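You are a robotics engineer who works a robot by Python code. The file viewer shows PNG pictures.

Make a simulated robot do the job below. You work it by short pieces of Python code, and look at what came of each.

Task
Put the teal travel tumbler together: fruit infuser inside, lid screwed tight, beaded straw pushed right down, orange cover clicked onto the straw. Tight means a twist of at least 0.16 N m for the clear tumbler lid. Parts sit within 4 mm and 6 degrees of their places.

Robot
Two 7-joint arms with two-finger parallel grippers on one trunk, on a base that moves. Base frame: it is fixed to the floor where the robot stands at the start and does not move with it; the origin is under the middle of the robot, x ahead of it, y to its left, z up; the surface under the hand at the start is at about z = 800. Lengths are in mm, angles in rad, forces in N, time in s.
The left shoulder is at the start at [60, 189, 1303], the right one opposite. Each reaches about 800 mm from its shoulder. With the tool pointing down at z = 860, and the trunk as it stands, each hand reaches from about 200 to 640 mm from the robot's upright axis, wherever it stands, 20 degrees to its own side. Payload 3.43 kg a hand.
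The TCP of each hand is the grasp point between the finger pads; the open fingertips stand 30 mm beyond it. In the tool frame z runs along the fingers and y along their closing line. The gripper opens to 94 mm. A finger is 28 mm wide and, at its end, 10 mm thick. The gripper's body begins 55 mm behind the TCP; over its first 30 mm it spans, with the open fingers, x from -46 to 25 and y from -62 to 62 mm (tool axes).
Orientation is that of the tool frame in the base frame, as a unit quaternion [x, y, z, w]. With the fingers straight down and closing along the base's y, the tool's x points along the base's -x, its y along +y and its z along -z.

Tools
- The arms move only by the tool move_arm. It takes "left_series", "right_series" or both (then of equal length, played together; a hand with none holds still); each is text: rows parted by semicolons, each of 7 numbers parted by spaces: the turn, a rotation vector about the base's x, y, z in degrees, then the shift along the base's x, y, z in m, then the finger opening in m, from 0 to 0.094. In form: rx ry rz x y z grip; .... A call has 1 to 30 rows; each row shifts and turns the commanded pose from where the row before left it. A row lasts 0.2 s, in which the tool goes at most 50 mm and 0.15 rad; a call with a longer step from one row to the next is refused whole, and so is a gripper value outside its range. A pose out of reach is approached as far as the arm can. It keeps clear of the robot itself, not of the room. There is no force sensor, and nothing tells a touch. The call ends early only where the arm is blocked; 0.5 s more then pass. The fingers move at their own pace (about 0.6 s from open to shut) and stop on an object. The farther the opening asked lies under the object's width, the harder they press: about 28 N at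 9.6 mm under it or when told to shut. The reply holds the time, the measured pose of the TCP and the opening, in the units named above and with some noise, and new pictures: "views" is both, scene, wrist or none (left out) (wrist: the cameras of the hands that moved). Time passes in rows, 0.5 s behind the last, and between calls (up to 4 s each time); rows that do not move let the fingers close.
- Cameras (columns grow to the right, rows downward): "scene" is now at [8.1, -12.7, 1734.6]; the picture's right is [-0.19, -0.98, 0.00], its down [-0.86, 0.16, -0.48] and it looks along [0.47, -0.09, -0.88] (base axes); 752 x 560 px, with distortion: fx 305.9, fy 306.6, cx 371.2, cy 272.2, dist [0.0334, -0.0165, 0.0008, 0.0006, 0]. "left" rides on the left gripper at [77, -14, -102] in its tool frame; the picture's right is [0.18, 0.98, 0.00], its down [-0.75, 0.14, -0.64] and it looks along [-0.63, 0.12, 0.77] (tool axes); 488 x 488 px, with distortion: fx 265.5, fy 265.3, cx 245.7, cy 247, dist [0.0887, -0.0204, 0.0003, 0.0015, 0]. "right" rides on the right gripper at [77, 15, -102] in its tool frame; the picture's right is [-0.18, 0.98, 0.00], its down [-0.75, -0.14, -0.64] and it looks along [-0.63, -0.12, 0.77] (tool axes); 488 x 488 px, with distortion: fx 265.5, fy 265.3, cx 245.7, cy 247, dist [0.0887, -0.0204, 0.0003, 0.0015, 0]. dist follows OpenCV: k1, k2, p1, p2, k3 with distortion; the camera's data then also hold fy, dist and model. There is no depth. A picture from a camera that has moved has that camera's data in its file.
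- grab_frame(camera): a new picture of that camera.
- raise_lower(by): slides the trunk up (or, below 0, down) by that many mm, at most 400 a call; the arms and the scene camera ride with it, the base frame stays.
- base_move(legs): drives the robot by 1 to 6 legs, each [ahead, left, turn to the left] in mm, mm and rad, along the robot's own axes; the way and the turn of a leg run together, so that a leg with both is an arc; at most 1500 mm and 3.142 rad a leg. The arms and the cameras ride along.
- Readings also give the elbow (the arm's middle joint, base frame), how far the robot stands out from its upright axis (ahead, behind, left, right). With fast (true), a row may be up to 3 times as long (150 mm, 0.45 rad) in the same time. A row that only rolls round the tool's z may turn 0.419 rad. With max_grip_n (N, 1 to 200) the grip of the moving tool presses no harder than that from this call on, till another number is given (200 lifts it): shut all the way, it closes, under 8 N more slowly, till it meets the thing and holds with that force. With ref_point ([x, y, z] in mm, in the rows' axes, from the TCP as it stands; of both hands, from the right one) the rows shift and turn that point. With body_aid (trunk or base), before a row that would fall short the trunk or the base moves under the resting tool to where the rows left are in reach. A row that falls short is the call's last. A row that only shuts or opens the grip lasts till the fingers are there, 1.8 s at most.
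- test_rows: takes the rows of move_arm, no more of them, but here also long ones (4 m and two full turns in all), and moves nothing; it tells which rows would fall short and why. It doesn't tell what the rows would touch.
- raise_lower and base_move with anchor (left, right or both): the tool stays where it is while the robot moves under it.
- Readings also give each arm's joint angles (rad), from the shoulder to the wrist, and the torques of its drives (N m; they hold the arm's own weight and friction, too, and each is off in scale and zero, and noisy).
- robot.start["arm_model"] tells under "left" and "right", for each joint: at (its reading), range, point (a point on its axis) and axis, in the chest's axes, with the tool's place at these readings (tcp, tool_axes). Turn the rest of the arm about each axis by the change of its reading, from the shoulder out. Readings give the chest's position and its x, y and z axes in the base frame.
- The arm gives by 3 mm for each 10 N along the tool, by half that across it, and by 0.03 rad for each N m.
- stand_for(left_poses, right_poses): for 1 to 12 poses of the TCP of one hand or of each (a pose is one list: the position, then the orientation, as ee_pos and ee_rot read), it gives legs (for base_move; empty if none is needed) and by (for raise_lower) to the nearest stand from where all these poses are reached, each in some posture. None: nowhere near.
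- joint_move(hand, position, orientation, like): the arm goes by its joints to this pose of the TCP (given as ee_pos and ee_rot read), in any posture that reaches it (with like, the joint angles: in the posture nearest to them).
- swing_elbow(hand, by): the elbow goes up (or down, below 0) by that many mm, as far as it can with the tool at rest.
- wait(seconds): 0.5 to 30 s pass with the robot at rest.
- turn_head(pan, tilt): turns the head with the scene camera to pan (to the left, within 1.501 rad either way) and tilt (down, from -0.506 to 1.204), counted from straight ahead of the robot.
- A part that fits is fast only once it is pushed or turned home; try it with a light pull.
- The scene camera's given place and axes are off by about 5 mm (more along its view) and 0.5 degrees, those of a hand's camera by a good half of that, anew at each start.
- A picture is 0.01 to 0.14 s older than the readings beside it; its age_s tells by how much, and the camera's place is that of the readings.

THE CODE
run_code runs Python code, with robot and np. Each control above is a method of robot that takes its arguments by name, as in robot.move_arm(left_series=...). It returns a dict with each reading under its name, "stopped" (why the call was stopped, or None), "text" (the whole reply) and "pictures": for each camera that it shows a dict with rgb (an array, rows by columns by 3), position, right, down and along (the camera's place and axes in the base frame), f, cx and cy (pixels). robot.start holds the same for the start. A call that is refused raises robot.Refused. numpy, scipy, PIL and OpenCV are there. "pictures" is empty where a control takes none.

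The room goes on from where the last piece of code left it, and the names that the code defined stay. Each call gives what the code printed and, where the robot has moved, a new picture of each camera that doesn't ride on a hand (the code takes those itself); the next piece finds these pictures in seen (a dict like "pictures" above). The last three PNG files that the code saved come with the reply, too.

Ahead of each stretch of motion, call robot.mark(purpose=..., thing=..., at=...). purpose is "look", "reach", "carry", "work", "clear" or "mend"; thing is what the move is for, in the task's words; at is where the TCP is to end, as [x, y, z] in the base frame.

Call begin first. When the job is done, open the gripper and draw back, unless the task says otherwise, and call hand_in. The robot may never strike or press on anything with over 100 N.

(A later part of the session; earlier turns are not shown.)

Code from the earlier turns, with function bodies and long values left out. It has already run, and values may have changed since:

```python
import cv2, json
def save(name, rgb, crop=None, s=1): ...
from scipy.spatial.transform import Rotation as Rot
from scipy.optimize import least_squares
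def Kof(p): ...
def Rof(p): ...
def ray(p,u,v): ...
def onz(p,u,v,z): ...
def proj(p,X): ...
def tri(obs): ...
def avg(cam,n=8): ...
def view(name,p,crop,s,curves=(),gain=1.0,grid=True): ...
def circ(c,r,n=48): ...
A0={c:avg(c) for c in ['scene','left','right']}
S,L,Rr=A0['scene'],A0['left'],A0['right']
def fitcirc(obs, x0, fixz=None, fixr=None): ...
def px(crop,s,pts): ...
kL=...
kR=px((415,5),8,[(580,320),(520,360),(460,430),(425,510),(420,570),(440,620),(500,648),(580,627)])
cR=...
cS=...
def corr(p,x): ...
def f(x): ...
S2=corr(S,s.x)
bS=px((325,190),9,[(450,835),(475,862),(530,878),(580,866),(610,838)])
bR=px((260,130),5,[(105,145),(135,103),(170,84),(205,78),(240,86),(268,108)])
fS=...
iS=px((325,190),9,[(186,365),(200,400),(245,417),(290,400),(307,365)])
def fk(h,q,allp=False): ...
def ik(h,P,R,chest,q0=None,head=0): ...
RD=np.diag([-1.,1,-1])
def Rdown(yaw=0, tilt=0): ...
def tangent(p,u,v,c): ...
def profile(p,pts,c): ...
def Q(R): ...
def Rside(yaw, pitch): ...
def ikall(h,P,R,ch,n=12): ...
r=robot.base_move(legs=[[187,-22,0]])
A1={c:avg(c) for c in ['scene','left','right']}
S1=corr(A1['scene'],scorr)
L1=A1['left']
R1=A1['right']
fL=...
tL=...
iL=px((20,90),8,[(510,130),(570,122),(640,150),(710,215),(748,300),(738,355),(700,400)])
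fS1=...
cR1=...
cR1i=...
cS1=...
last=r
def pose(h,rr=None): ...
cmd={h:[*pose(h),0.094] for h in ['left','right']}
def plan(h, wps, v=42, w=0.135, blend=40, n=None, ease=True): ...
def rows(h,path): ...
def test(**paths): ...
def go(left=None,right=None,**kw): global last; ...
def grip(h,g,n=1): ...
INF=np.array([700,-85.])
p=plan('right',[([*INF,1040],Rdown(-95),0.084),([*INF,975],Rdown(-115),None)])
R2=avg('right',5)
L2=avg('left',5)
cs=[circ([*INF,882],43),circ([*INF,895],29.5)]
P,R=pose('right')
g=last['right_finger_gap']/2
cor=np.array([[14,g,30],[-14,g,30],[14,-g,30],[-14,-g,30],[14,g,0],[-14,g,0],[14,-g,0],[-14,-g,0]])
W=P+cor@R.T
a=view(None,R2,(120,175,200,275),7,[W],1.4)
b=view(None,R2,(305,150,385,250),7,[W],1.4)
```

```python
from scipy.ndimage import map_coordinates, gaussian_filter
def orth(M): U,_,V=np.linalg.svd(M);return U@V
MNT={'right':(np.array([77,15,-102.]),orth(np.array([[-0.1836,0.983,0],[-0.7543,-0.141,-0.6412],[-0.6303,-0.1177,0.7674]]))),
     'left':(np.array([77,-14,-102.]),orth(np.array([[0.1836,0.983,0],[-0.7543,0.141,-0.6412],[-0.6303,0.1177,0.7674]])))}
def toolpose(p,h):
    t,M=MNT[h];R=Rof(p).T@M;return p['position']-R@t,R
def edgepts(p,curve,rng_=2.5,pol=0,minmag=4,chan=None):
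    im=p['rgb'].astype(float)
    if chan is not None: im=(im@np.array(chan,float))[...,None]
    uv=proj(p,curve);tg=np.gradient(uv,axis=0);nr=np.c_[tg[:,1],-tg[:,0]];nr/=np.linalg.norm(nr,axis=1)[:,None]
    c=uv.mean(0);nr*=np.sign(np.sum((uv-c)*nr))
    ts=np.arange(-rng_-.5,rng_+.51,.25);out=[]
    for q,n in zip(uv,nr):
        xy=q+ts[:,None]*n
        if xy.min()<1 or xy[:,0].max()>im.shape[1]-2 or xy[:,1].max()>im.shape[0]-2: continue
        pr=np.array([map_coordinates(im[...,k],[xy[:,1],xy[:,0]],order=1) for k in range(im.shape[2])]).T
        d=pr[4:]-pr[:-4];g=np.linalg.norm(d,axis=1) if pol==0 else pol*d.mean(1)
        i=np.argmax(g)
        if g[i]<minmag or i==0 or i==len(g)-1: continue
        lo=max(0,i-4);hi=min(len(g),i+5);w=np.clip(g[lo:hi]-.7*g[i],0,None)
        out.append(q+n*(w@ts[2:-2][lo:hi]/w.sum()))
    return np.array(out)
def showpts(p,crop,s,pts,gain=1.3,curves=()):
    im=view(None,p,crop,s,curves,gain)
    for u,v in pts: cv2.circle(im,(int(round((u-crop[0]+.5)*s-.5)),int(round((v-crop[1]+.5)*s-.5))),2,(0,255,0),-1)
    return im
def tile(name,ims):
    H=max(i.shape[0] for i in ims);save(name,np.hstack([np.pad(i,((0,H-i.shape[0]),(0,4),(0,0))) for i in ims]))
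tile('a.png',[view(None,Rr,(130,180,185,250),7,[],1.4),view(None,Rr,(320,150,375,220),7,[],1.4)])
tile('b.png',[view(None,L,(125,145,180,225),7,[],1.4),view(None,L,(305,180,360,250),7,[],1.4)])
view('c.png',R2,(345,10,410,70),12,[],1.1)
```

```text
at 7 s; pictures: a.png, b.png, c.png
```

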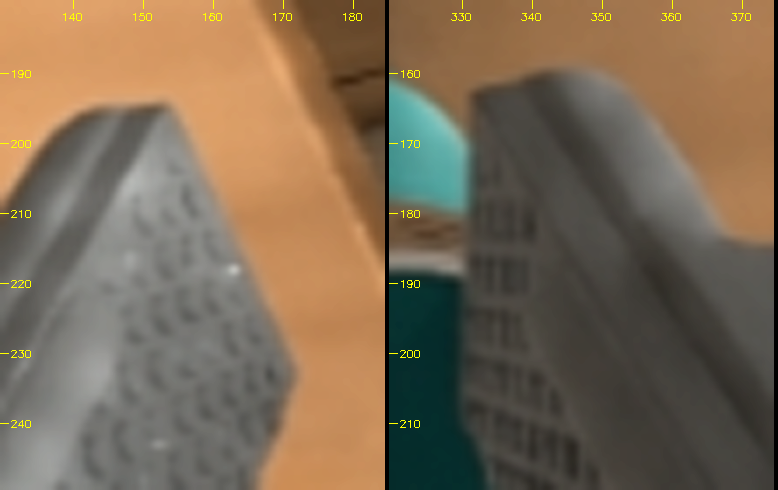

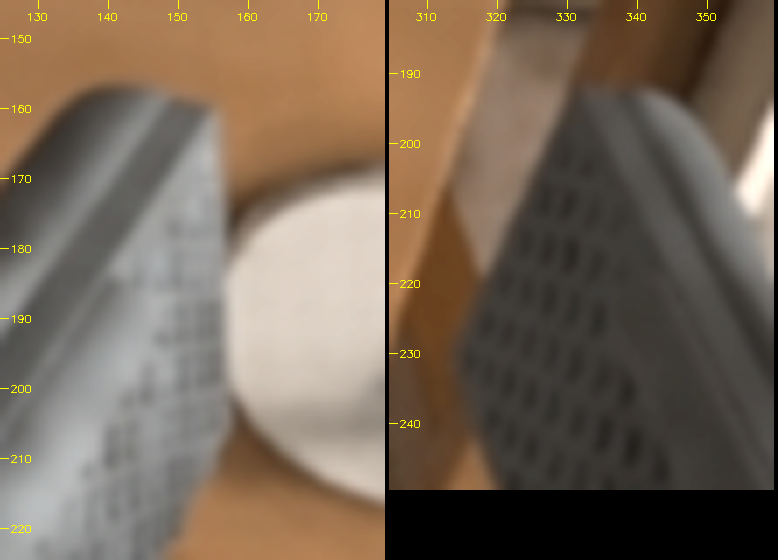

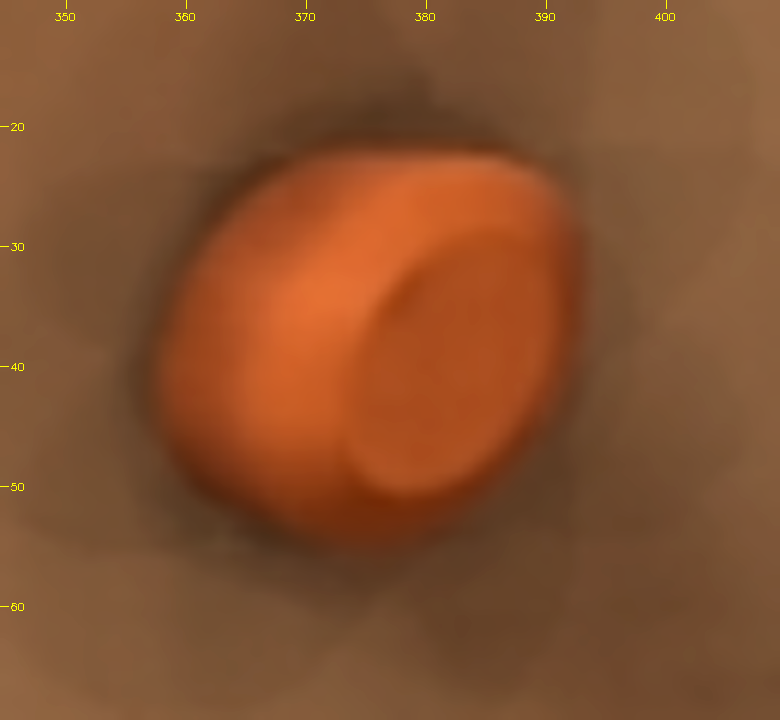

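```python
VIEWS={'S0':(A0['scene'],'scene'),'S1':(A1['scene'],'scene'),'L0':(L,'left'),'R0':(Rr,'right'),'L1':(L1,'left'),'R1':(R1,'right'),'R2':(R2,'right')}
FING=[('right',93.9,[(331.0,162.5),(329.7,209.5),(153.7,194.3),(172.2,233.2)]),
      ('right',84.2,[(320.9,164.8),(320.7,210.8),(162.6,192.6),(180.2,231.2)]),
      ('left',93.8,[(330.8,192.0),(314.0,231.0),(155.8,159.8),(157.8,205.5)])]
def refine(p,pts,z,**kw):
    # manual points -> subpixel edge points along the arc between them
    x,_=fitcirc([(p,pts)],[*np.mean([onz(p,u,v,z)[:2] for u,v in pts],0),z,30],fixz=z)
    c=circ(x[:3],x[3],72);uv=proj(p,c);pts=np.array(pts)
    d=np.linalg.norm(pts[1:]-pts[:-1],axis=1);thr=np.median(d)*.6
    e=edgepts(p,c,rng_=1.5,**kw)
    return [tuple(q) for q in e if np.linalg.norm(pts-q,axis=1).min()<thr]
fR2=px((180,70),7,[(84,540),(110,380),(200,230),(330,130),(510,90),(680,130),(830,250),(927,500),(890,700),(760,870),(510,954),(290,900),(140,740)])
tiR2=px((180,70),7,[(247,610),(275,495),(350,415),(510,358),(650,400),(735,490),(757,580)])
toR2=px((180,70),7,[(213,610),(240,740),(330,850),(500,897),(670,850),(770,740),(797,610)])
cvR2=px((345,10),12,[(345,420),(362,335),(410,268),(485,228),(540,248),(560,305),(540,395),(485,468),(410,497),(365,478)])
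CIRC={ # name: (group, z0, r0, {view: pts})
 'knob':('lid',848,24,{'L0':kL,'R0':kR}),
 'rim':('cup',967,44,{'R0':refine(Rr,cR,967),'R1':refine(R1,cR1,967),'S0':refine(S2,cS,967),'S1':refine(S1,cS1,967)}),
 'rimi':('cup',967,40.5,{'R1':refine(R1,cR1i,967),'R0':refine(Rr,px((275,175),12,[(122,530),(160,380),(270,255),(420,180),(570,160),(660,172),(745,655),(600,742),(430,770),(260,730),(160,640)]),967)}),
 'cupbase':('cup',800,33.5,{'R0':bR,'S0':bS}),
 'flange':('inf',882,43,{'L1':refine(L1,fL,882),'R2':refine(R2,fR2,882),'S0':fS,'S1':fS1}),
 'collar':('inf',895,28,{'L1':tL,'R2':toR2}),
 'collari':('inf',895,25,{'R2':tiR2}),
 'infbase':('inf',801,25.5,{'L1':iL,'S0':iS}),
 'covtop':('cov',825,7,{'R2':cvR2}),
}
PTS={'lidhole':([373.6,74.5,848],{'S0':(316.7,312.2),'L0':(179.3,33.5)}),
 'tube':([616,92,863],{'S0':(303.3,245.6),'L0':(186.5,215.5),'R0':(450.5,224),'L1':(208,101),'S1':(302.5,295.3)}),
 'strawtop':([618,92,1050],{'L1':(182.3,156.6),'S1':(288.1,264.7),'S0':(291.6,208.5)}),
 'bead':([618,92,1018],{'L1':(189,143),'S1':(291,271),'S0':(293.8,215.7)}),
 'covmid':([802,-90,815],{'R2':(375,38.5),'S1':(351.6,245.3)})}
GRP={'lid':[373.6,75],'cup':[477,-160],'inf':[700,-85],'cov':[802,-90]}
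def undist(p,pts): 
    n=cv2.undistortPoints(np.array(pts,float)[:,None],Kof(p),np.array(p['dist'],float))[:,0];return np.c_[n,np.ones(len(n))]
def campose(p,h,m,d=np.zeros(6)):
    if h=='scene':
        R=Rof(p);Rc=Rot.from_rotvec(m[:3]).as_matrix()@R;t=p['position']+R.T@m[3:]
        return t+d[3:],Rc@Rot.from_rotvec(d[:3]).as_matrix().T
    P,R=toolpose(p,h);t,M=MNT[h];R=Rot.from_rotvec(d[:3]).as_matrix()@R;P=P+d[3:]
    return P+R@(t+m[3:]),M@Rot.from_rotvec(m[:3]).as_matrix().T@R.T
def BA(verbose=True):
    idx={};x0=[];sg=[]
    def add(k,v,s): idx[k]=slice(len(x0),len(x0)+len(v));x0.extend(v);sg.extend(s)
    for h in ['left','right']: add(h,[0]*6,[.005]*3+[2.5]*3)
    add('scene',[0]*6,[.009]*3+[5,5,8]);add('pad',[14,30,0],[.4,.5,.4])
    for v in VIEWS: add(v,[0]*6,[.002]*3+[.8]*3)
    for g in GRP: add(g,GRP[g],[100]*2)
    for c in CIRC: add(c,CIRC[c][1:3],[15,10])
    for c in PTS: add(c,PTS[c][0],[100]*3)
    x0=np.array(x0,float);sg=np.array(sg,float)
    UC={(c,v):undist(VIEWS[v][0],pts) for c in CIRC for v,pts in CIRC[c][3].items()}
    UP={(c,v):undist(VIEWS[v][0],[uv])[0] for c in PTS for v,uv in PTS[c][1].items()}
    UF=[undist(L,f[2]) for f in FING]
    def f(y,rep=False):
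        x=x0+y*sg;res=[y];cp={v:campose(p,h,x[idx[h]],x[idx[v]]) for v,(p,h) in VIEWS.items()}
        for (c,v),n in UC.items():
            o,R=cp[v];D=n@R;z,r_=x[idx[c]];t=(z-o[2])/D[:,2];P=o+D*t[:,None]
            e=(np.linalg.norm(P[:,:2]-x[idx[CIRC[c][0]]],axis=1)-r_)/t*VIEWS[v][0]['f']
            if rep: print(c,v,len(e),'mean %.2f rms %.2f'%(e.mean(),np.sqrt(np.mean(e**2))))
            res.append(e/0.6*min(1,np.sqrt(8/len(e))))
        for (c,v),n in UP.items():
            o,R=cp[v];X=R@(x[idx[c]]-o);e=(X[:2]/X[2]-n[:2])*VIEWS[v][0]['f'];res.append(e/0.6)
            if rep: print(c,v,e.round(2))
        for (h,g,_),n in zip(FING,UF):
            w,z,dg=x[idx['pad']];g=g/2+dg;m=x[idx[h]];t,M=MNT[h]
            X=(np.array([[w,g,z],[-w,g,z],[w,-g,z],[-w,-g,z]])-t-m[3:])@(M@Rot.from_rotvec(m[:3]).as_matrix().T).T
            e=(X[:,:2]/X[:,2:]-n[:,:2]).ravel()*265.5;res.append(e/0.5)
            if rep: print('fing',h,e.round(1))
        return np.concatenate(res)
    s=least_squares(f,np.zeros(len(x0)),loss='soft_l1',f_scale=2)
    if verbose: f(s.x,True)
    x=x0+s.x*sg;sd=np.sqrt(np.diag(np.linalg.inv(s.jac.T@s.jac)))*sg
    out={k:x[i] for k,i in idx.items()}
    for k,i in idx.items():
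        if k in VIEWS or k in ('left','right','scene'):
            if k not in VIEWS or verbose: print(k,np.degrees(x[i][:3]).round(2),x[i][3:].round(1),'+-',np.degrees(sd[i][:3]).round(2),sd[i][3:].round(1))
        else: print(k,x[i].round(1),'+-',sd[i].round(1))
    return out
B=BA()
```

```text
knob L0 12 mean 0.09 rms 0.33
knob R0 8 mean -0.12 rms 0.43
rim R0 19 mean -0.23 rms 0.75
rim R1 38 mean 0.52 rms 0.67
rim S0 53 mean -0.69 rms 0.96
rim S1 30 mean -0.42 rms 0.48
rimi R1 45 mean -0.08 rms 0.22
rimi R0 56 mean 0.11 rms 0.38
cupbase R0 6 mean -0.09 rms 0.19
cupbase S0 5 mean 0.22 rms 0.37
flange L1 64 mean 0.25 rms 0.46
flange R2 71 mean -0.12 rms 0.28
flange S0 11 mean -0.03 rms 0.25
flange S1 11 mean -0.04 rms 0.41
collar L1 13 mean -0.15 rms 0.35
collar R2 7 mean 0.07 rms 0.42
collari R2 7 mean -0.00 rms 0.29
infbase L1 7 mean -0.01 rms 0.21
infbase S0 5 mean 0.04 rms 0.18
covtop R2 10 mean -0.00 rms 0.11
lidhole S0 [-0.06  0.07]
lidhole L0 [-0.03  0.02]
tube S0 [ 0.36 -0.11]
tube L0 [-0.18 -0.16]
tube R0 [-0.11  0.31]
tube L1 [ 0.25 -0.04]
tube S1 [-0.39  0.19]
strawtop L1 [ 0.07 -0.02]
strawtop S1 [0.22 0.15]
strawtop S0 [-0.03 -0.32]
bead L1 [ 0.13 -0.09]
bead S1 [ 0.12 -0.16]
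bead S0 [ 0.19 -0.24]
covmid R2 [-0.02 -0.01]
covmid S1 [ 0.08 -0.07]
fing right [-0.1  0.5 -0.1 -0.4  0.3 -0.4  0.1  0. ]
fing right [-0.   0.1  0.1 -0.3 -0.1 -0.1 -0.3  0.9]
fing left [ 0.5 -0.3 -0.4 -0.   0.2  0.1 -0.2  0.3]
left [ 0.14 -0.1  -0.25] [-1.6  1.8 -1.3] +- [0.16 0.18 0.14] [0.7 0.5 1. ]
right [ 0.19 -0.14  0.  ] [-1.6  0.7  1. ] +- [0.16 0.19 0.12] [0.7 0.5 0.9]
scene [-0.02 -0.54  0.71] [ 3.4 -1.9 -3.5] +- [0.22 0.24 0.22] [3.9 3.3 3.7]
pad [13.7 30.   0.3] +- [0.1 0.5 0.3]
S0 [-0.04 -0.   -0.05] [-0.2 -0.1  0.1] +- [0.1  0.09 0.11] [0.8 0.8 0.8]
S1 [0.01 0.01 0.06] [ 0.2  0.  -0. ] +- [0.1  0.09 0.11] [0.8 0.8 0.8]
L0 [-0.03 -0.02 -0.01] [ 0.2 -0.3 -0.1] +- [0.11 0.11 0.11] [0.7 0.7 0.8]
R0 [-0.   -0.06 -0.02] [ 0.3 -0.1  0.7] +- [0.11 0.11 0.11] [0.7 0.7 0.8]
L1 [0.02 0.01 0.01] [-0.   0.5 -0.1] +- [0.1  0.1  0.11] [0.7 0.7 0.8]
R1 [-0.02  0.05  0.02] [-1.   0.4 -1.1] +- [0.11 0.12 0.11] [0.9 0.7 1. ]
R2 [-0.01 -0.01  0.  ] [ 0.4 -0.4  0.3] +- [0.11 0.11 0.11] [0.8 0.7 0.8]
lid [376.8  75.5] +- [1. 1.]
cup [ 479.6 -160.9] +- [1.2 0.8]
inf [704.1 -84.1] +- [0.7 0.8]
cov [813.8 -90.5] +- [4.2 4.3]
knob [846.4  24.4] +- [2.3 0.3]
rim [968.4  43.3] +- [2.1 0.3]
rimi [969.5  40. ] +- [2.1 0.3]
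cupbase [802.7  33.4] +- [4.5 1.2]
flange [881.6  43.6] +- [1.5 0.3]
collar [894.9  28.7] +- [1.5 0.2]
collari [892.9  25.6] +- [1.9 0.3]
infbase [798.7  25.8] +- [2.4 0.6]
covtop [825.   6.] +- [15.   0.4]
lidhole [376.8  74.  848.3] +- [1.3 1.4 6. ]
tube [621.5  93.2 861. ] +- [1.2 0.9 2.5]
strawtop [ 619.6   93.2 1054.5] +- [2.  0.9 4.3]
bead [ 620.6   93.1 1021. ] +- [1.8 0.9 4.3]
covmid [812.5 -89.1 815.3] +- [2.1 1.9 6.5]
at 7 s; pictures: none, as the robot has not moved
```

```python
def cal(p,h,d=np.zeros(6)):
    q=dict(p);o,R=campose(p,h,B[h],d);q['position']=o;q['right'],q['down'],q['along']=R;return q
def calat(p,h,P,R):
    # calibrated camera for a tool pose that I give
    q=dict(p);t,M=MNT[h];m=B[h];q['position']=P+R@(t+m[3:]);q['right'],q['down'],q['along']=M@Rot.from_rotvec(m[:3]).as_matrix().T@R.T;return q
Pt,Rt=toolpose(R2,'right');Pt=Pt+B['R2'][3:];print(Pt,cmd['right'][0])
off=np.r_[B['inf'],881.6]-Pt;print(off)
tgt=cmd['right'][0]+off+[0,0,33];print(tgt)
robot.mark(purpose="reach",thing="fruit infuser",at=list(tgt))
p=plan('right',[(tgt+[0,0,25],None,0.076),(tgt,None,0.074)],v=25)
go(right=p)
R3=avg('right',4);L3=avg('left',4)
view('a.png',R3,(100,100,400,330),3,[],1.2)
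view('b.png',L3,(0,60,160,220),5,[],1.2)
```

```text
[698.79390895 -82.86095382 974.61134214] [700. -85. 975.]
[  5.29428939  -1.19364169 -93.01134214]
[705.29428939 -86.19364169 914.98865786]
t 8.0 rows 4 stopped None chest [187.7, -21.4, 1302.2]
right [703.3 -86.7 914.1] err [-2.  -0.5 -0.9] rot err [-0.03  0.25  0.25] gap 74.0 
 q [-0.262, 1.192, 0.302, 1.131, 0.0, 0.52, 2.265] tq [0.52, -16.35, -8.61, -3.79, 0.03, -0.06, -0.09]
at 8 s; pictures: scene, a.png, b.png
```

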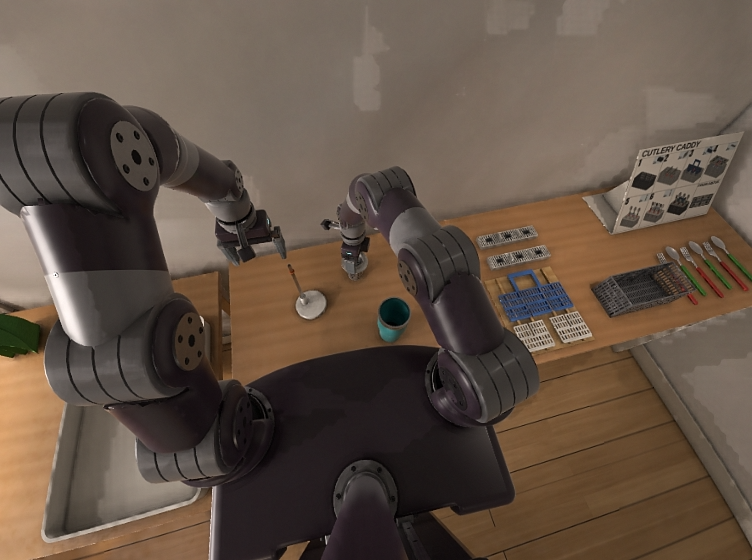

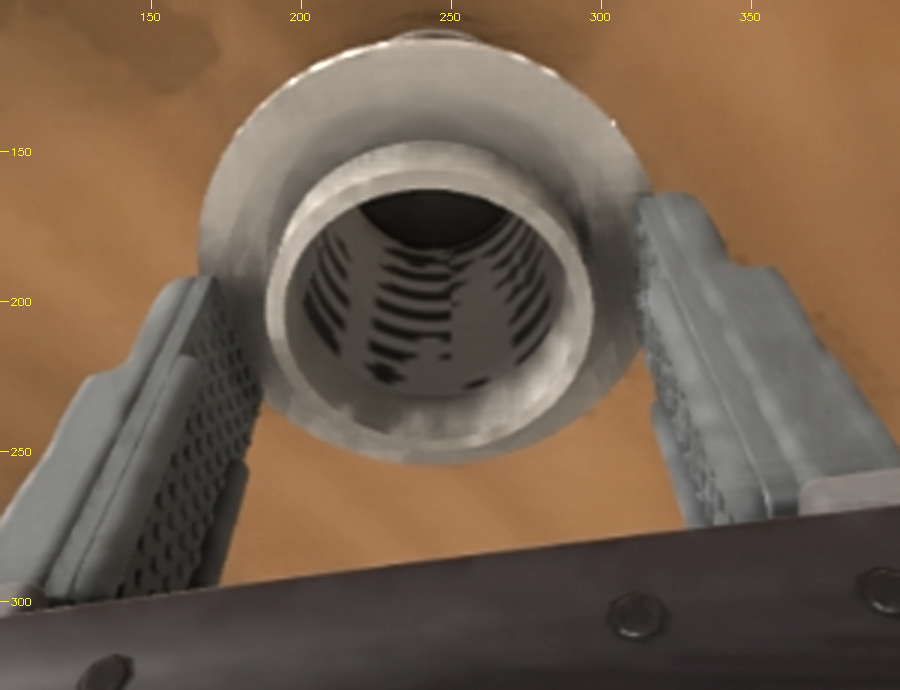

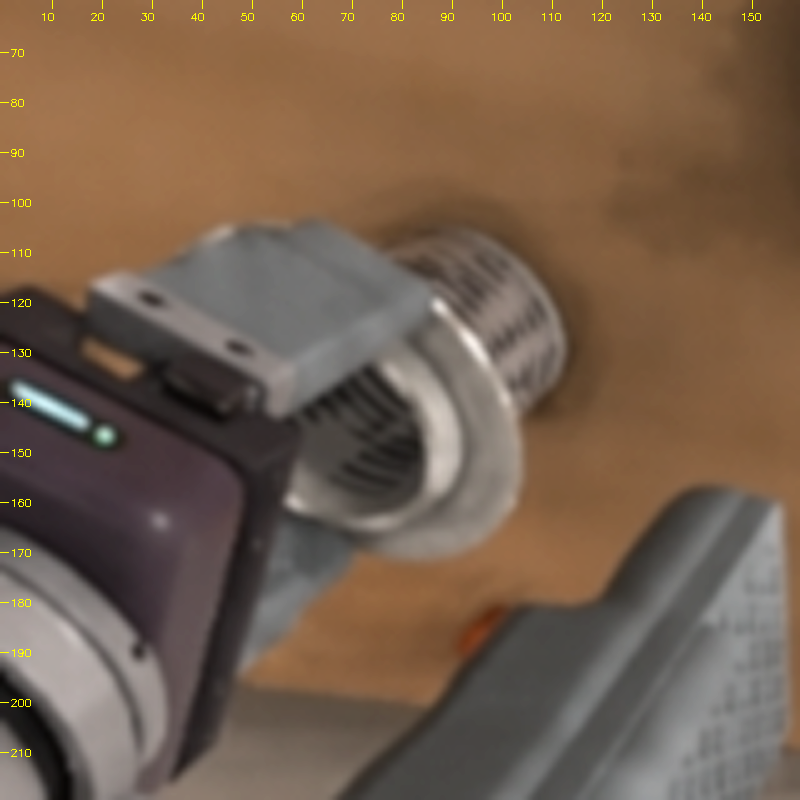

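```python
f3=px((100,100),3,[(199,250),(215,165),(270,95),(340,55),(510,54),(580,90),(630,150),(600,400),(530,445),(440,464),(350,452),(290,420)])
c3=px((100,100),3,[(265,310),(285,380),(350,432),(440,447),(530,425),(580,370),(595,305)])
def toolcam(p,h): return calat(p,h,np.zeros(3),RD)   # pseudo world: x=-tool x, z=-tool z
T3=toolcam(R3,'right')
e=refine(T3,f3,-33);print(len(e),fitcirc([(T3,e)],[0,0,-33,43.6],fixr=43.6),fitcirc([(T3,c3)],[0,0,-20,28.7],fixr=28.7))
save('a.png',showpts(T3,(150,100,340,270),5,e))
```

```text
52 (array([ -0.6,  -0.2, -33.9,  43.6]), 0.22) (array([ -2.9,   0.4, -18.8,  28.7]), 0.39)
at 8 s; pictures: a.png
```

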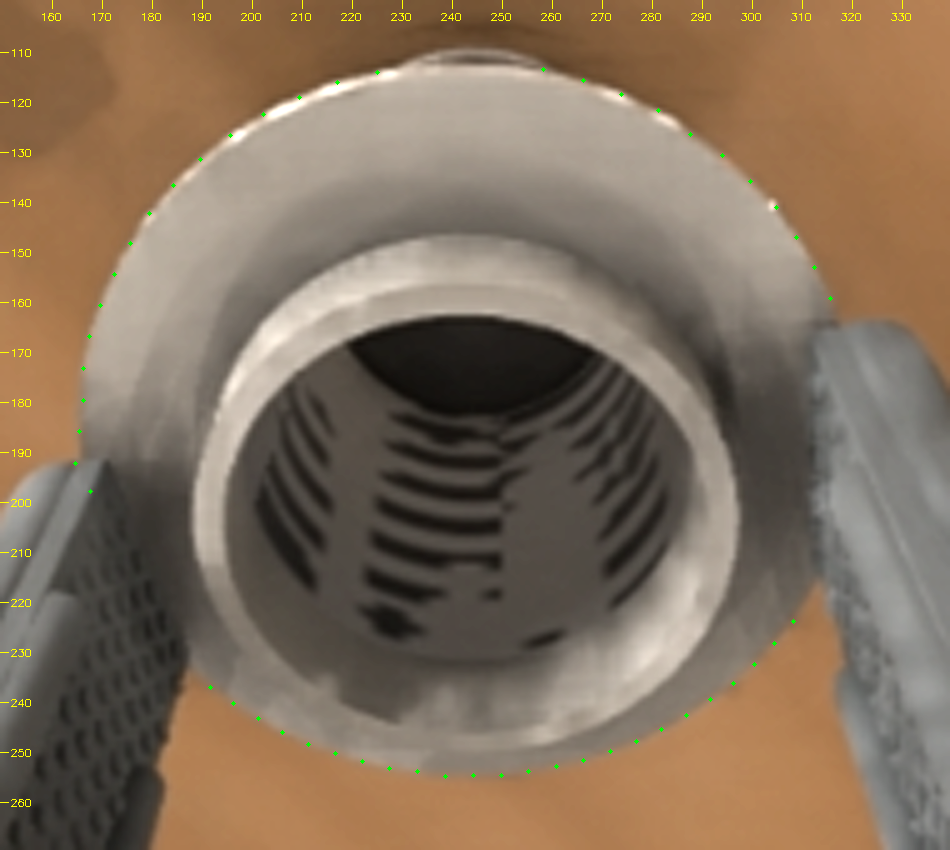

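```python
go(right=grip('right',0.046))
assert 50<last['right_finger_gap']<60
CUP=B['cup'].copy()
robot.mark(purpose="carry",thing="fruit infuser",at=[*CUP,1003])
P0_=cmd['right'][0]
p=plan('right',[(P0_+[-5,0,110],None,None),([590,-123,1112],None,None),([CUP[0]+1,CUP[1],1112],None,None),([CUP[0]+1,CUP[1],1095],None,None)],blend=60)
for q in p: print(q[0].round(0),round(np.linalg.norm(q[0][:2]-CUP)))
test(right=p)
```

```text
t 8.6 rows 1 stopped None chest [187.7, -21.4, 1302.2]
right [703.4 -86.2 914.2] err [-1.9 -0.  -0.8] rot err [-0.18  0.29  0.25] gap 57.0 
 q [-0.262, 1.194, 0.3, 1.129, 0.0, 0.522, 2.269] tq [0.1, -15.98, -8.9, -4.22, 0.04, 0.0, -0.03]
[704. -86. 934.] 237
[703. -86. 973.] 235
[ 694.  -89. 1011.] 226
[ 673.  -95. 1043.] 204
[ 645. -105. 1069.] 175
[ 614. -115. 1090.] 142
[ 580. -126. 1105.] 107
[ 544. -139. 1112.] 68
[ 507. -152. 1111.] 29
[ 482. -160. 1106.] 3
[ 481. -161. 1095.] 1
every row is in reach
at 9 s; pictures: scene
```

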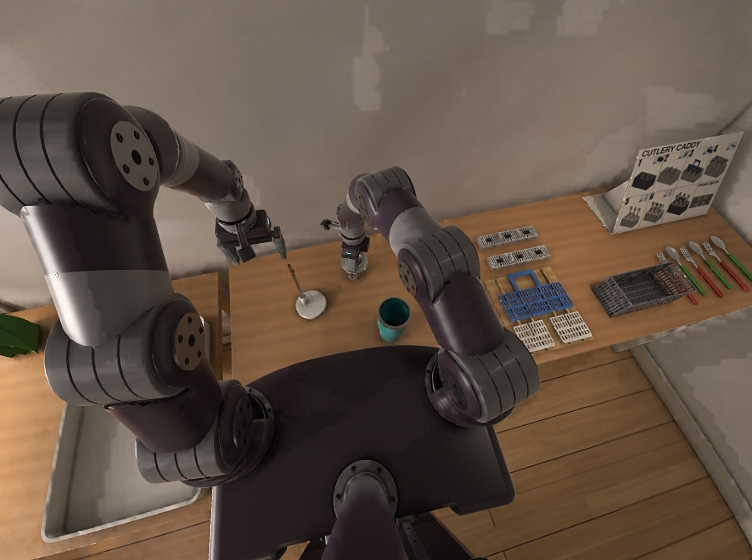

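```python
go(right=p)
R4=avg('right',5);S4=avg('scene',5)
Rc=cal(R4,'right')
view('a.png',Rc,(100,20,400,300),3,[circ([*CUP,968.5],43.3,72)],1.3)
view('b.png',cal(S4,'scene'),(350,260,440,350),9,[circ([*CUP,968.5],43.3)],1.5)
```

```text
t 11.3 rows 11 stopped None chest [187.3, -21.7, 1302.2]
right [ 478.7 -160.6 1096.6] err [-1.9  0.3  1.6] rot err [-0.18  0.29  0.25] gap 57.0 
 q [-0.208, 0.11, 0.592, 2.231, 0.0, 0.215, 2.213] tq [0.02, -7.59, -6.44, -2.22, 0.02, -0.05, 0.02]
at 11 s; pictures: scene, a.png, b.png
```

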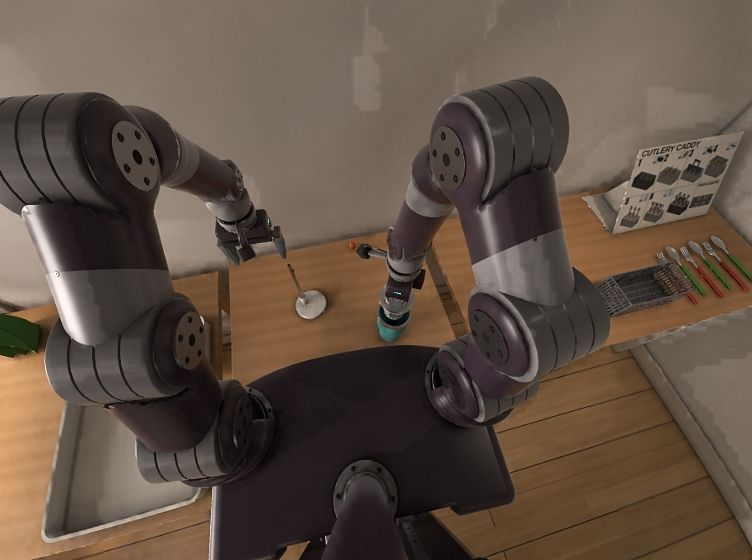

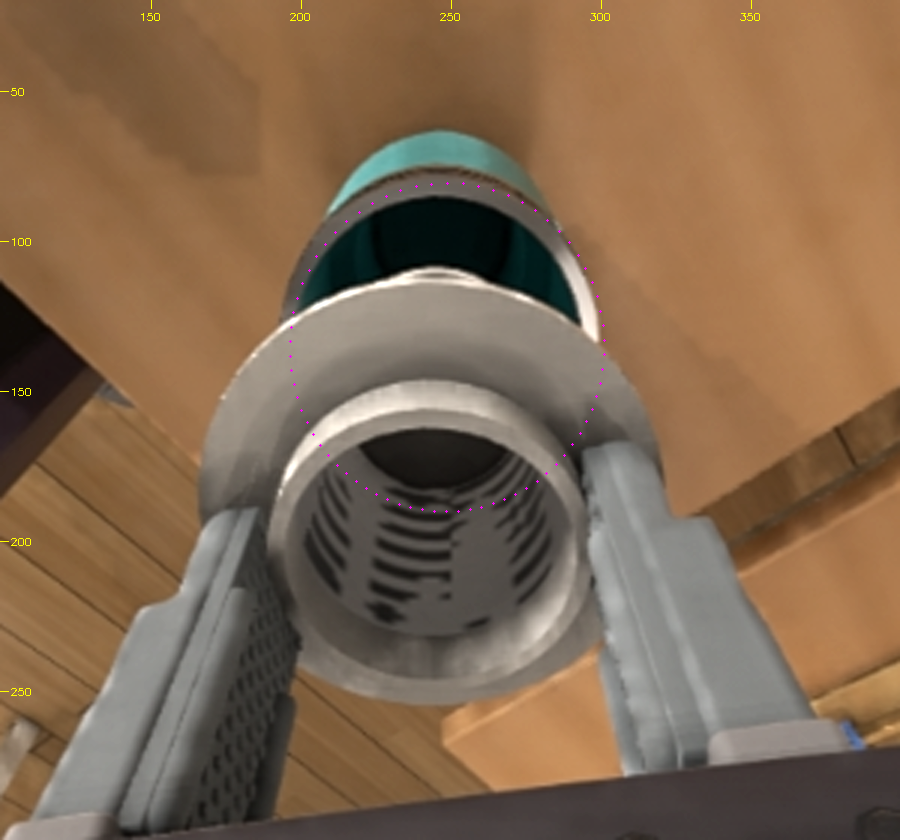

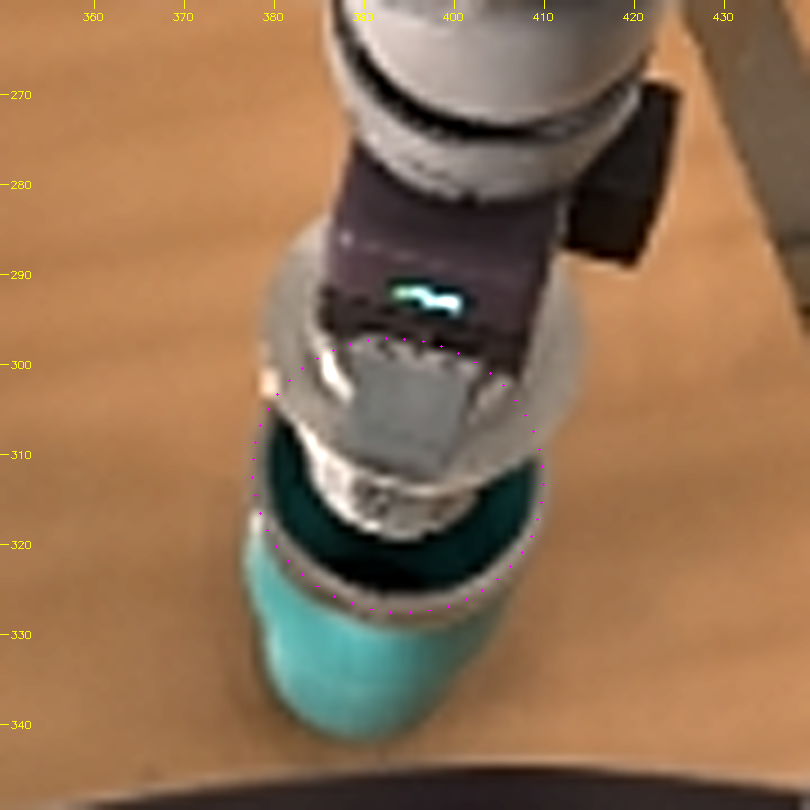

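```python
ri4=px((100,20),3,[(299,305),(320,255),(370,213),(435,196),(500,212),(550,255),(578,315)])
ro4=px((100,20),3,[(282,310),(293,270),(315,228),(560,228),(585,275),(599,325)])
T4=toolcam(R4,'right')
ei=refine(T4,ri4,-128);eo=refine(T4,ro4,-128);eo=[q for q in eo if q[1]>97 and q[1]<125]
print(fitcirc([(T4,ei)],[0,0,-128,40],fixz=-127),fitcirc([(T4,eo)],[0,0,-128,40],fixz=-127))
f4=px((100,20),3,[(199,495),(215,405),(270,337),(340,297),(510,294),(580,330),(630,390),(656,445),(580,660),(530,685),(440,705),(350,690),(310,672)])
ef=refine(T4,f4,-34);print(fitcirc([(T4,ef)],[0,0,-33,43.6],fixr=43.6))
save('a.png',showpts(T4,(150,55,340,270),5,ei+eo+ef))
VIEWS['R3']=(R3,'right');CIRC['flange'][3]['R3']=e
VIEWS['R4']=(R4,'right');CIRC['rimi'][3]['R4']=ei;CIRC['rim'][3]['R4']=eo
B=BA(False);print(B['R4'],toolpose(R4,'right')[0])
```

```text
(array([   0.5,    0.6, -127. ,   39.9]), 0.1) (array([  -0. ,    0.6, -127. ,   43.8]), 0.16)
(array([ -0.6,  -0.1, -33.8,  43.6]), 0.28)
left [ 0.12 -0.09 -0.27] [-1.6  1.7 -1.4] +- [0.15 0.17 0.14] [0.7 0.5 0.9]
right [ 0.05 -0.17 -0.03] [-1.4  0.3  0.9] +- [0.15 0.18 0.12] [0.7 0.5 0.9]
scene [-0.01 -0.59  0.66] [ 2.3 -2.2 -3.4] +- [0.22 0.23 0.21] [3.7 3.3 3.6]
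pad [13.7 30.   0.3] +- [0.1 0.5 0.3]
lid [376.6  75.9] +- [0.9 1. ]
cup [ 479.  -160.1] +- [0.6 0.6]
inf [704.2 -84.1] +- [0.6 0.7]
cov [814.1 -90.5] +- [4.2 4.3]
knob [848.1  24.3] +- [2.2 0.3]
rim [969.3  43.6] +- [1.5 0.2]
rimi [970.6  39.8] +- [1.5 0.2]
cupbase [804.8  33.5] +- [4.1 1.2]
flange [881.4  43.6] +- [1.3 0.2]
collar [894.7  28.8] +- [1.3 0.2]
collari [892.8  25.6] +- [1.7 0.3]
infbase [798.4  25.8] +- [2.2 0.6]
covtop [825.   6.] +- [15.   0.4]
lidhole [376.6  74.3 849.6] +- [1.3 1.4 6. ]
tube [620.8  93.5 862.8] +- [1.1 0.8 2.3]
strawtop [ 619.2   93.3 1055.3] +- [2.  0.9 4.3]
bead [ 620.3   93.3 1021.8] +- [1.8 0.8 4.3]
covmid [812.9 -89.3 814.8] +- [2.  1.8 6.4]
[-9.05281930e-04 -3.02285674e-04  3.62272019e-06  4.68741555e-01
 -1.45696150e+00 -2.50862235e-01] [ 478.72688659 -157.83375525 1095.95003487]
at 11 s; pictures: a.png
```

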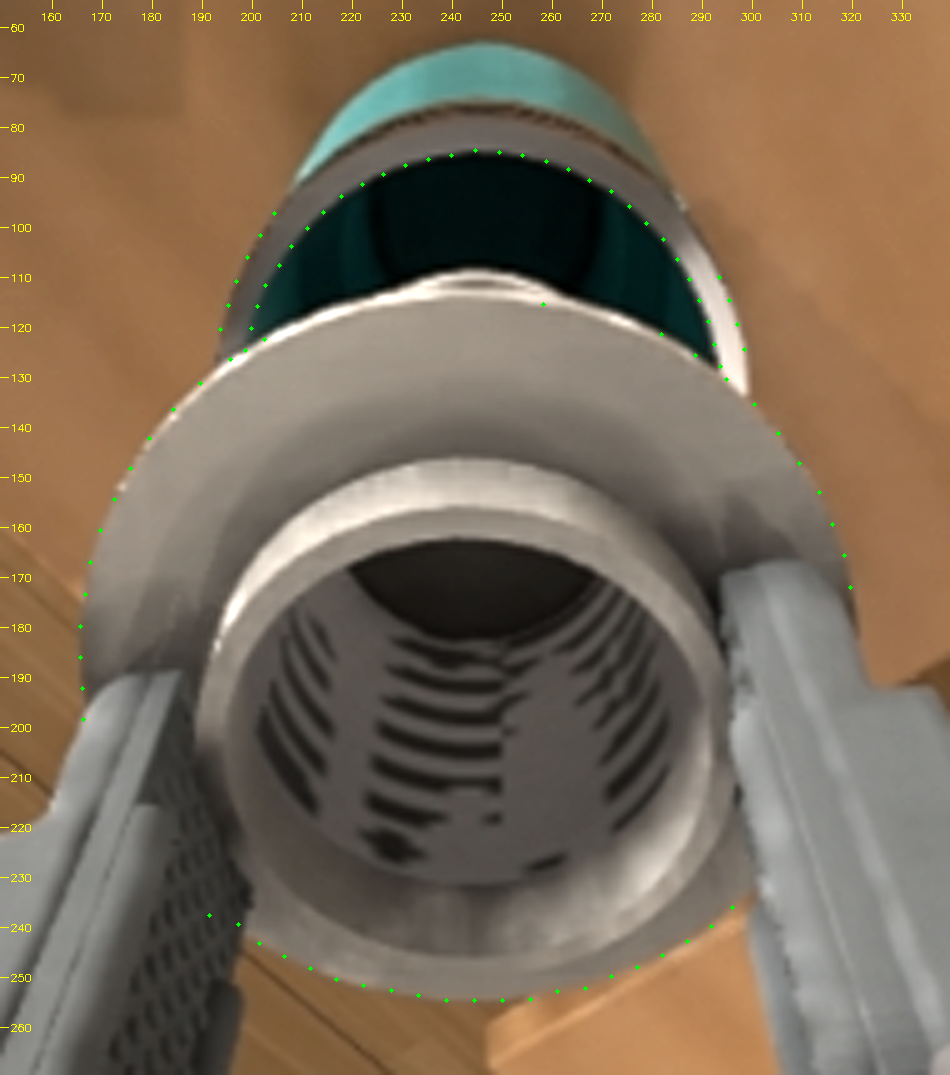

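```python
P0_=cmd['right'][0]
go(right=plan('right',[([P0_[0],P0_[1]-1.3,1018],None,None)],v=30))
R5=avg('right',5);T5=toolcam(R5,'right')
zz=970-last['right_ee_pos'][2]
view('a.png',T5,(150,90,340,270),5,[circ([0,0,zz],43.7,72)],1.3)
print(toolpose(R5,'right')[0])
```

```text
t 12.7 rows 5 stopped None chest [188.2, -21.5, 1303.0]
right [ 479.8 -161.6 1019. ] err [-0.8  0.6  1. ] rot err [-0.28  0.23  0.25] gap 57.0 
 q [-0.204, 0.298, 0.798, 2.051, 0.01, -0.002, 2.199] tq [-0.17, -8.2, -6.53, -1.32, 0.03, 0.04, 0.04]
[ 479.63455944 -159.45771269 1020.00691282]
at 13 s; pictures: scene, a.png
```

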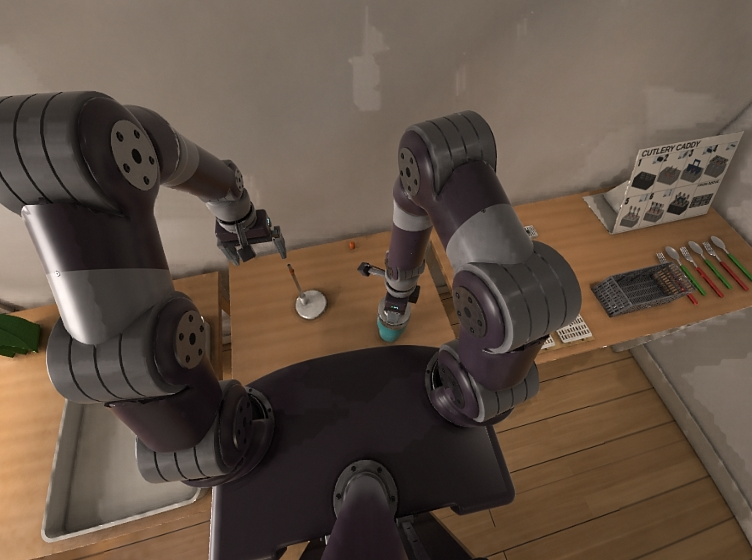

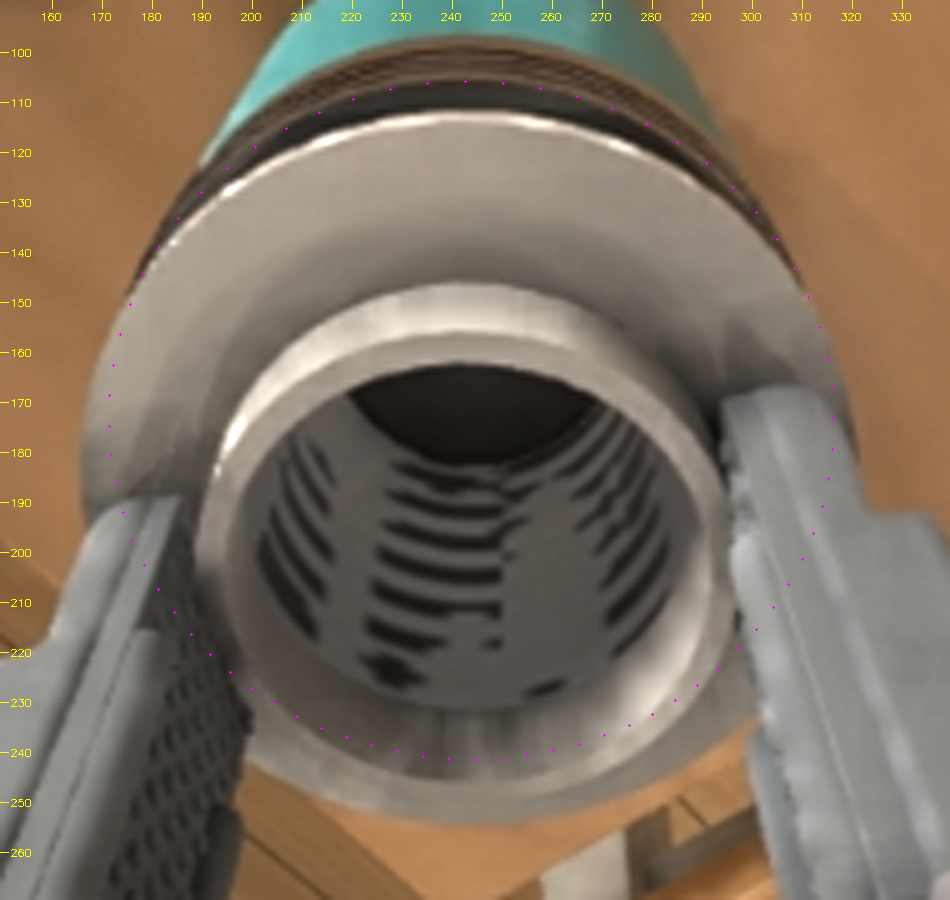

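```python
P0_=cmd['right'][0]
go(right=plan('right',[([P0_[0],P0_[1],1002.5],None,None)],v=10))
R6=avg('right',5);T6=toolcam(R6,'right')
view('a.png',T6,(150,90,340,270),5,[circ([0,0,-35],43.7,72)],1.3)
print(toolpose(R6,'right')[0])
ef6=refine(T6,f4,-34);print(fitcirc([(T6,ef6)],[0,0,-33,43.6],fixr=43.6))
```

```text
t 13.6 rows 4 stopped None chest [188.6, -21.2, 1303.3]
right [ 478.9 -161.2 1005.4] err [-1.7  1.   2.9] rot err [-0.28  0.23  0.25] gap 57.0 
 q [-0.199, 0.38, 0.775, 2.047, 0.003, -0.058, 2.203] tq [0.12, -7.9, -5.19, -0.94, 0.13, -0.03, -0.1]
[ 479.81284726 -159.52777156 1005.18106313]
(array([ -0.7,  -0.1, -33.8,  43.6]), 0.28)
at 14 s; pictures: scene, a.png
```

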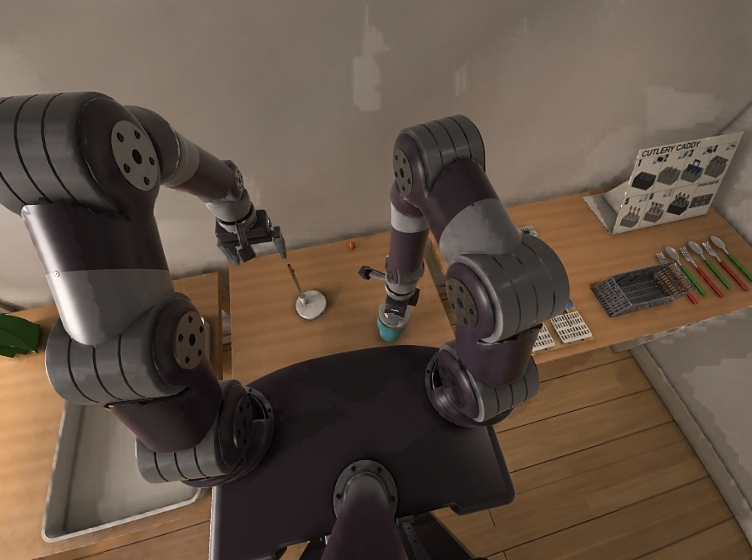

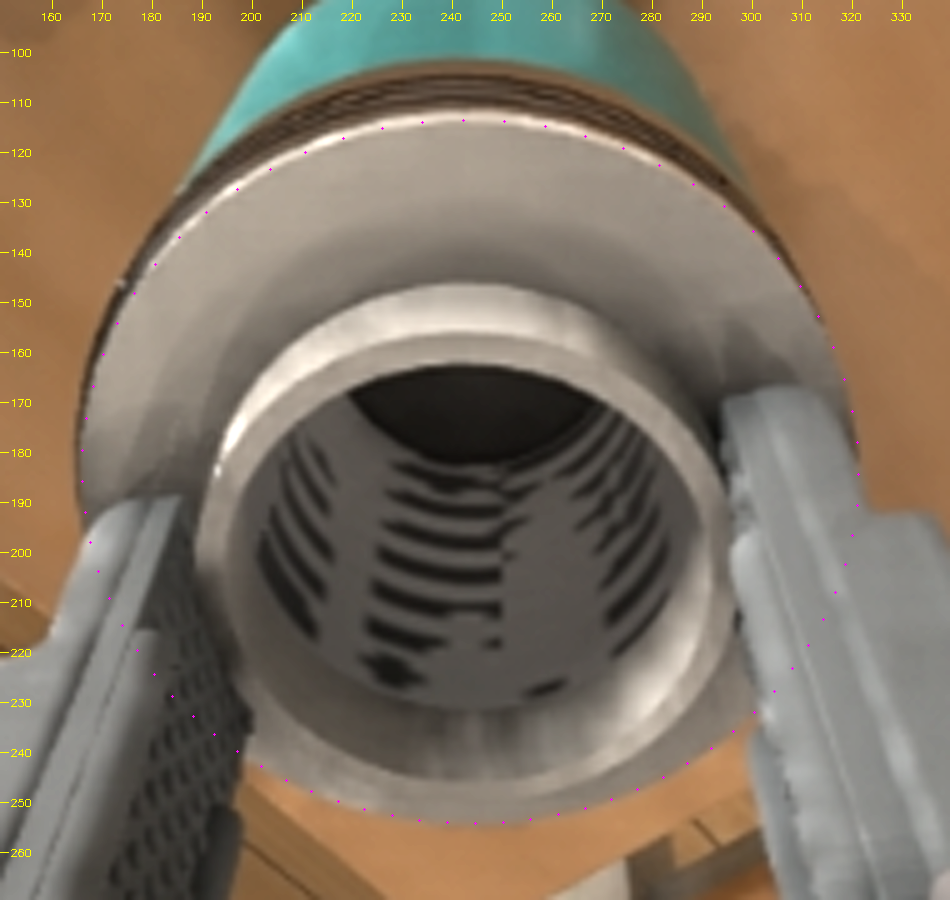

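```python
CUP=np.array([479.3,-160.6])
chest=np.array(last['chest position'])
def dvec(h): return np.array([np.cos(np.radians(h)),np.sin(np.radians(h))])
def holdpath(H):
    d=dvec(H)
    return plan('right',[([*cmd['right'][0][:2],1036],None,0.08),([*(CUP-100*d),1015],Rside(65+(H-65)*.4,78),0.094),([*(CUP-115*d),910],Rside(H,40),None),([*(CUP-80*d),868],Rside(H,20),None)],blend=35)
for H in [65,50]:
    cmd['right'][2]=0.072
    p=holdpath(H);print(H,len(p));test(right=p)
    q=np.array(last['right_joint angles'])
    for P,R,g in p:
        q,e_=ik('right',P,R,chest,q);print(P.round(0),q,e_)
cmd['right'][2]=0.046
```

```text
65 12
every row is in reach
[ 480. -163. 1023.] [-0.2   0.34  0.74  2.09 -0.02 -0.02  2.23] 0.0
[ 464. -196. 1028.] [ 0.    0.4   0.61  2.28 -0.39 -0.19  2.39] 0.0
[ 447. -231. 1018.] [ 0.28  0.44  0.64  2.3  -0.58 -0.32  2.29] 0.0
[ 438. -249. 1002.] [ 0.52  0.56  0.63  2.28 -0.82 -0.43  2.25] 0.0
[ 435. -256.  979.] [ 0.69  0.72  0.6   2.21 -1.03 -0.5   2.26] 0.0
[ 434. -259.  958.] [ 0.82  0.89  0.55  2.13 -1.25 -0.56  2.32] 0.0
[ 432. -261.  937.] [ 0.92  1.05  0.48  2.04 -1.48 -0.61  2.43] 0.0
[ 433. -260.  916.] [ 1.    1.21  0.42  1.94 -1.69 -0.68  2.55] 0.0
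[ 435. -255.  899.] [ 1.04  1.36  0.37  1.83 -1.85 -0.78  2.65] 0.0
[ 440. -245.  884.] [ 1.05  1.5   0.33  1.71 -1.95 -0.9   2.73] 0.0
[ 444. -237.  873.] [ 1.04  1.6   0.3   1.62 -2.   -0.99  2.77] 0.0
[ 445. -233.  868.] [ 1.04  1.65  0.29  1.58 -2.02 -1.03  2.79] 0.0
50 12
every row is in reach
[ 480. -163. 1023.] [-0.2   0.34  0.74  2.09 -0.02 -0.02  2.23] 0.0
[ 456. -191. 1028.] [-0.02  0.36  0.67  2.27 -0.33 -0.21  2.4 ] 0.0
[ 430. -220. 1019.] [ 0.25  0.37  0.76  2.31 -0.47 -0.38  2.29] 0.0
[ 417. -235. 1003.] [ 0.51  0.45  0.82  2.28 -0.65 -0.52  2.21] 0.0
[ 412. -241.  979.] [ 0.72  0.59  0.86  2.18 -0.82 -0.61  2.15] 0.0
[ 410. -243.  959.] [ 0.9   0.75  0.85  2.09 -1.01 -0.66  2.15] 0.0
[ 408. -245.  938.] [ 1.05  0.92  0.8   1.99 -1.22 -0.68  2.2 ] 0.0
[ 409. -245.  917.] [ 1.16  1.1   0.74  1.89 -1.42 -0.72  2.3 ] 0.0
[ 412. -241.  899.] [ 1.22  1.26  0.67  1.79 -1.61 -0.78  2.41] 0.0
[ 419. -232.  884.] [ 1.24  1.42  0.61  1.67 -1.76 -0.88  2.52] 0.0
[ 425. -225.  873.] [ 1.23  1.53  0.57  1.58 -1.83 -0.97  2.58] 0.0
[ 428. -222.  868.] [ 1.23  1.58  0.55  1.54 -1.86 -1.01  2.6 ] 0.0
at 14 s; pictures: scene
```

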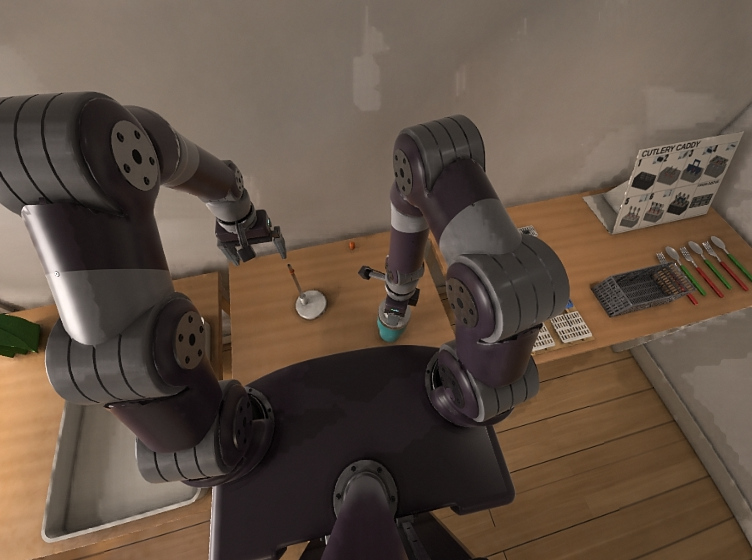

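```python
P0_=cmd['right'][0].copy();R0_=cmd['right'][1]
robot.mark(purpose="clear",thing="fruit infuser",at=[P0_[0],P0_[1],1030])
go(right=[(P0_,R0_,0.072),(P0_+[0,0,10],R0_,0.076),(P0_+[0,0,26],R0_,0.08)])
R7=avg('right',4)
H=65;d=dvec(H)
robot.mark(purpose="reach",thing="teal tumbler",at=[*(CUP-12*d),843])
p=plan('right',[([*(CUP-100*d),1022],Rside(65,78),0.094),([*(CUP-115*d),910],Rside(H,40),None),([*(CUP-80*d),868],Rside(H,20),None)],blend=35)
go(right=p)
R8=avg('right',5)
view('a.png',toolcam(R7,'right'),(150,70,340,250),5,[],1.3)
cs=[circ([*CUP,z],r_) for z,r_ in [(800,33.5),(860,35)]]
view('b.png',cal(R8,'right'),(0,0,488,330),2,cs,1.3)
```

```text
t 14.9 rows 3 stopped None chest [188.2, -21.3, 1302.8]
right [ 479.6 -163.6 1030.3] err [-1.  -1.4  1.8] rot err [-0.16  0.04 -0.32] gap 79.8 
 q [-0.202, 0.386, 0.613, 2.185, 0.044, -0.04, 2.171] tq [0.35, -8.54, -5.73, -1.04, 0.06, 0.06, -0.07]
t 17.8 rows 12 stopped None chest [189.0, -22.3, 1302.3]
right [ 442.2 -235.7  870. ] err [-3.3 -2.6  2. ] rot err [ 0.09 -0.15 -0.02] gap 94.0 
 q [1.054, 1.67, 0.229, 1.621, -2.032, -1.028, 2.779] tq [0.66, -10.88, -3.2, 2.23, -0.46, -0.79, -0.01]
at 18 s; pictures: scene, a.png, b.png
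```

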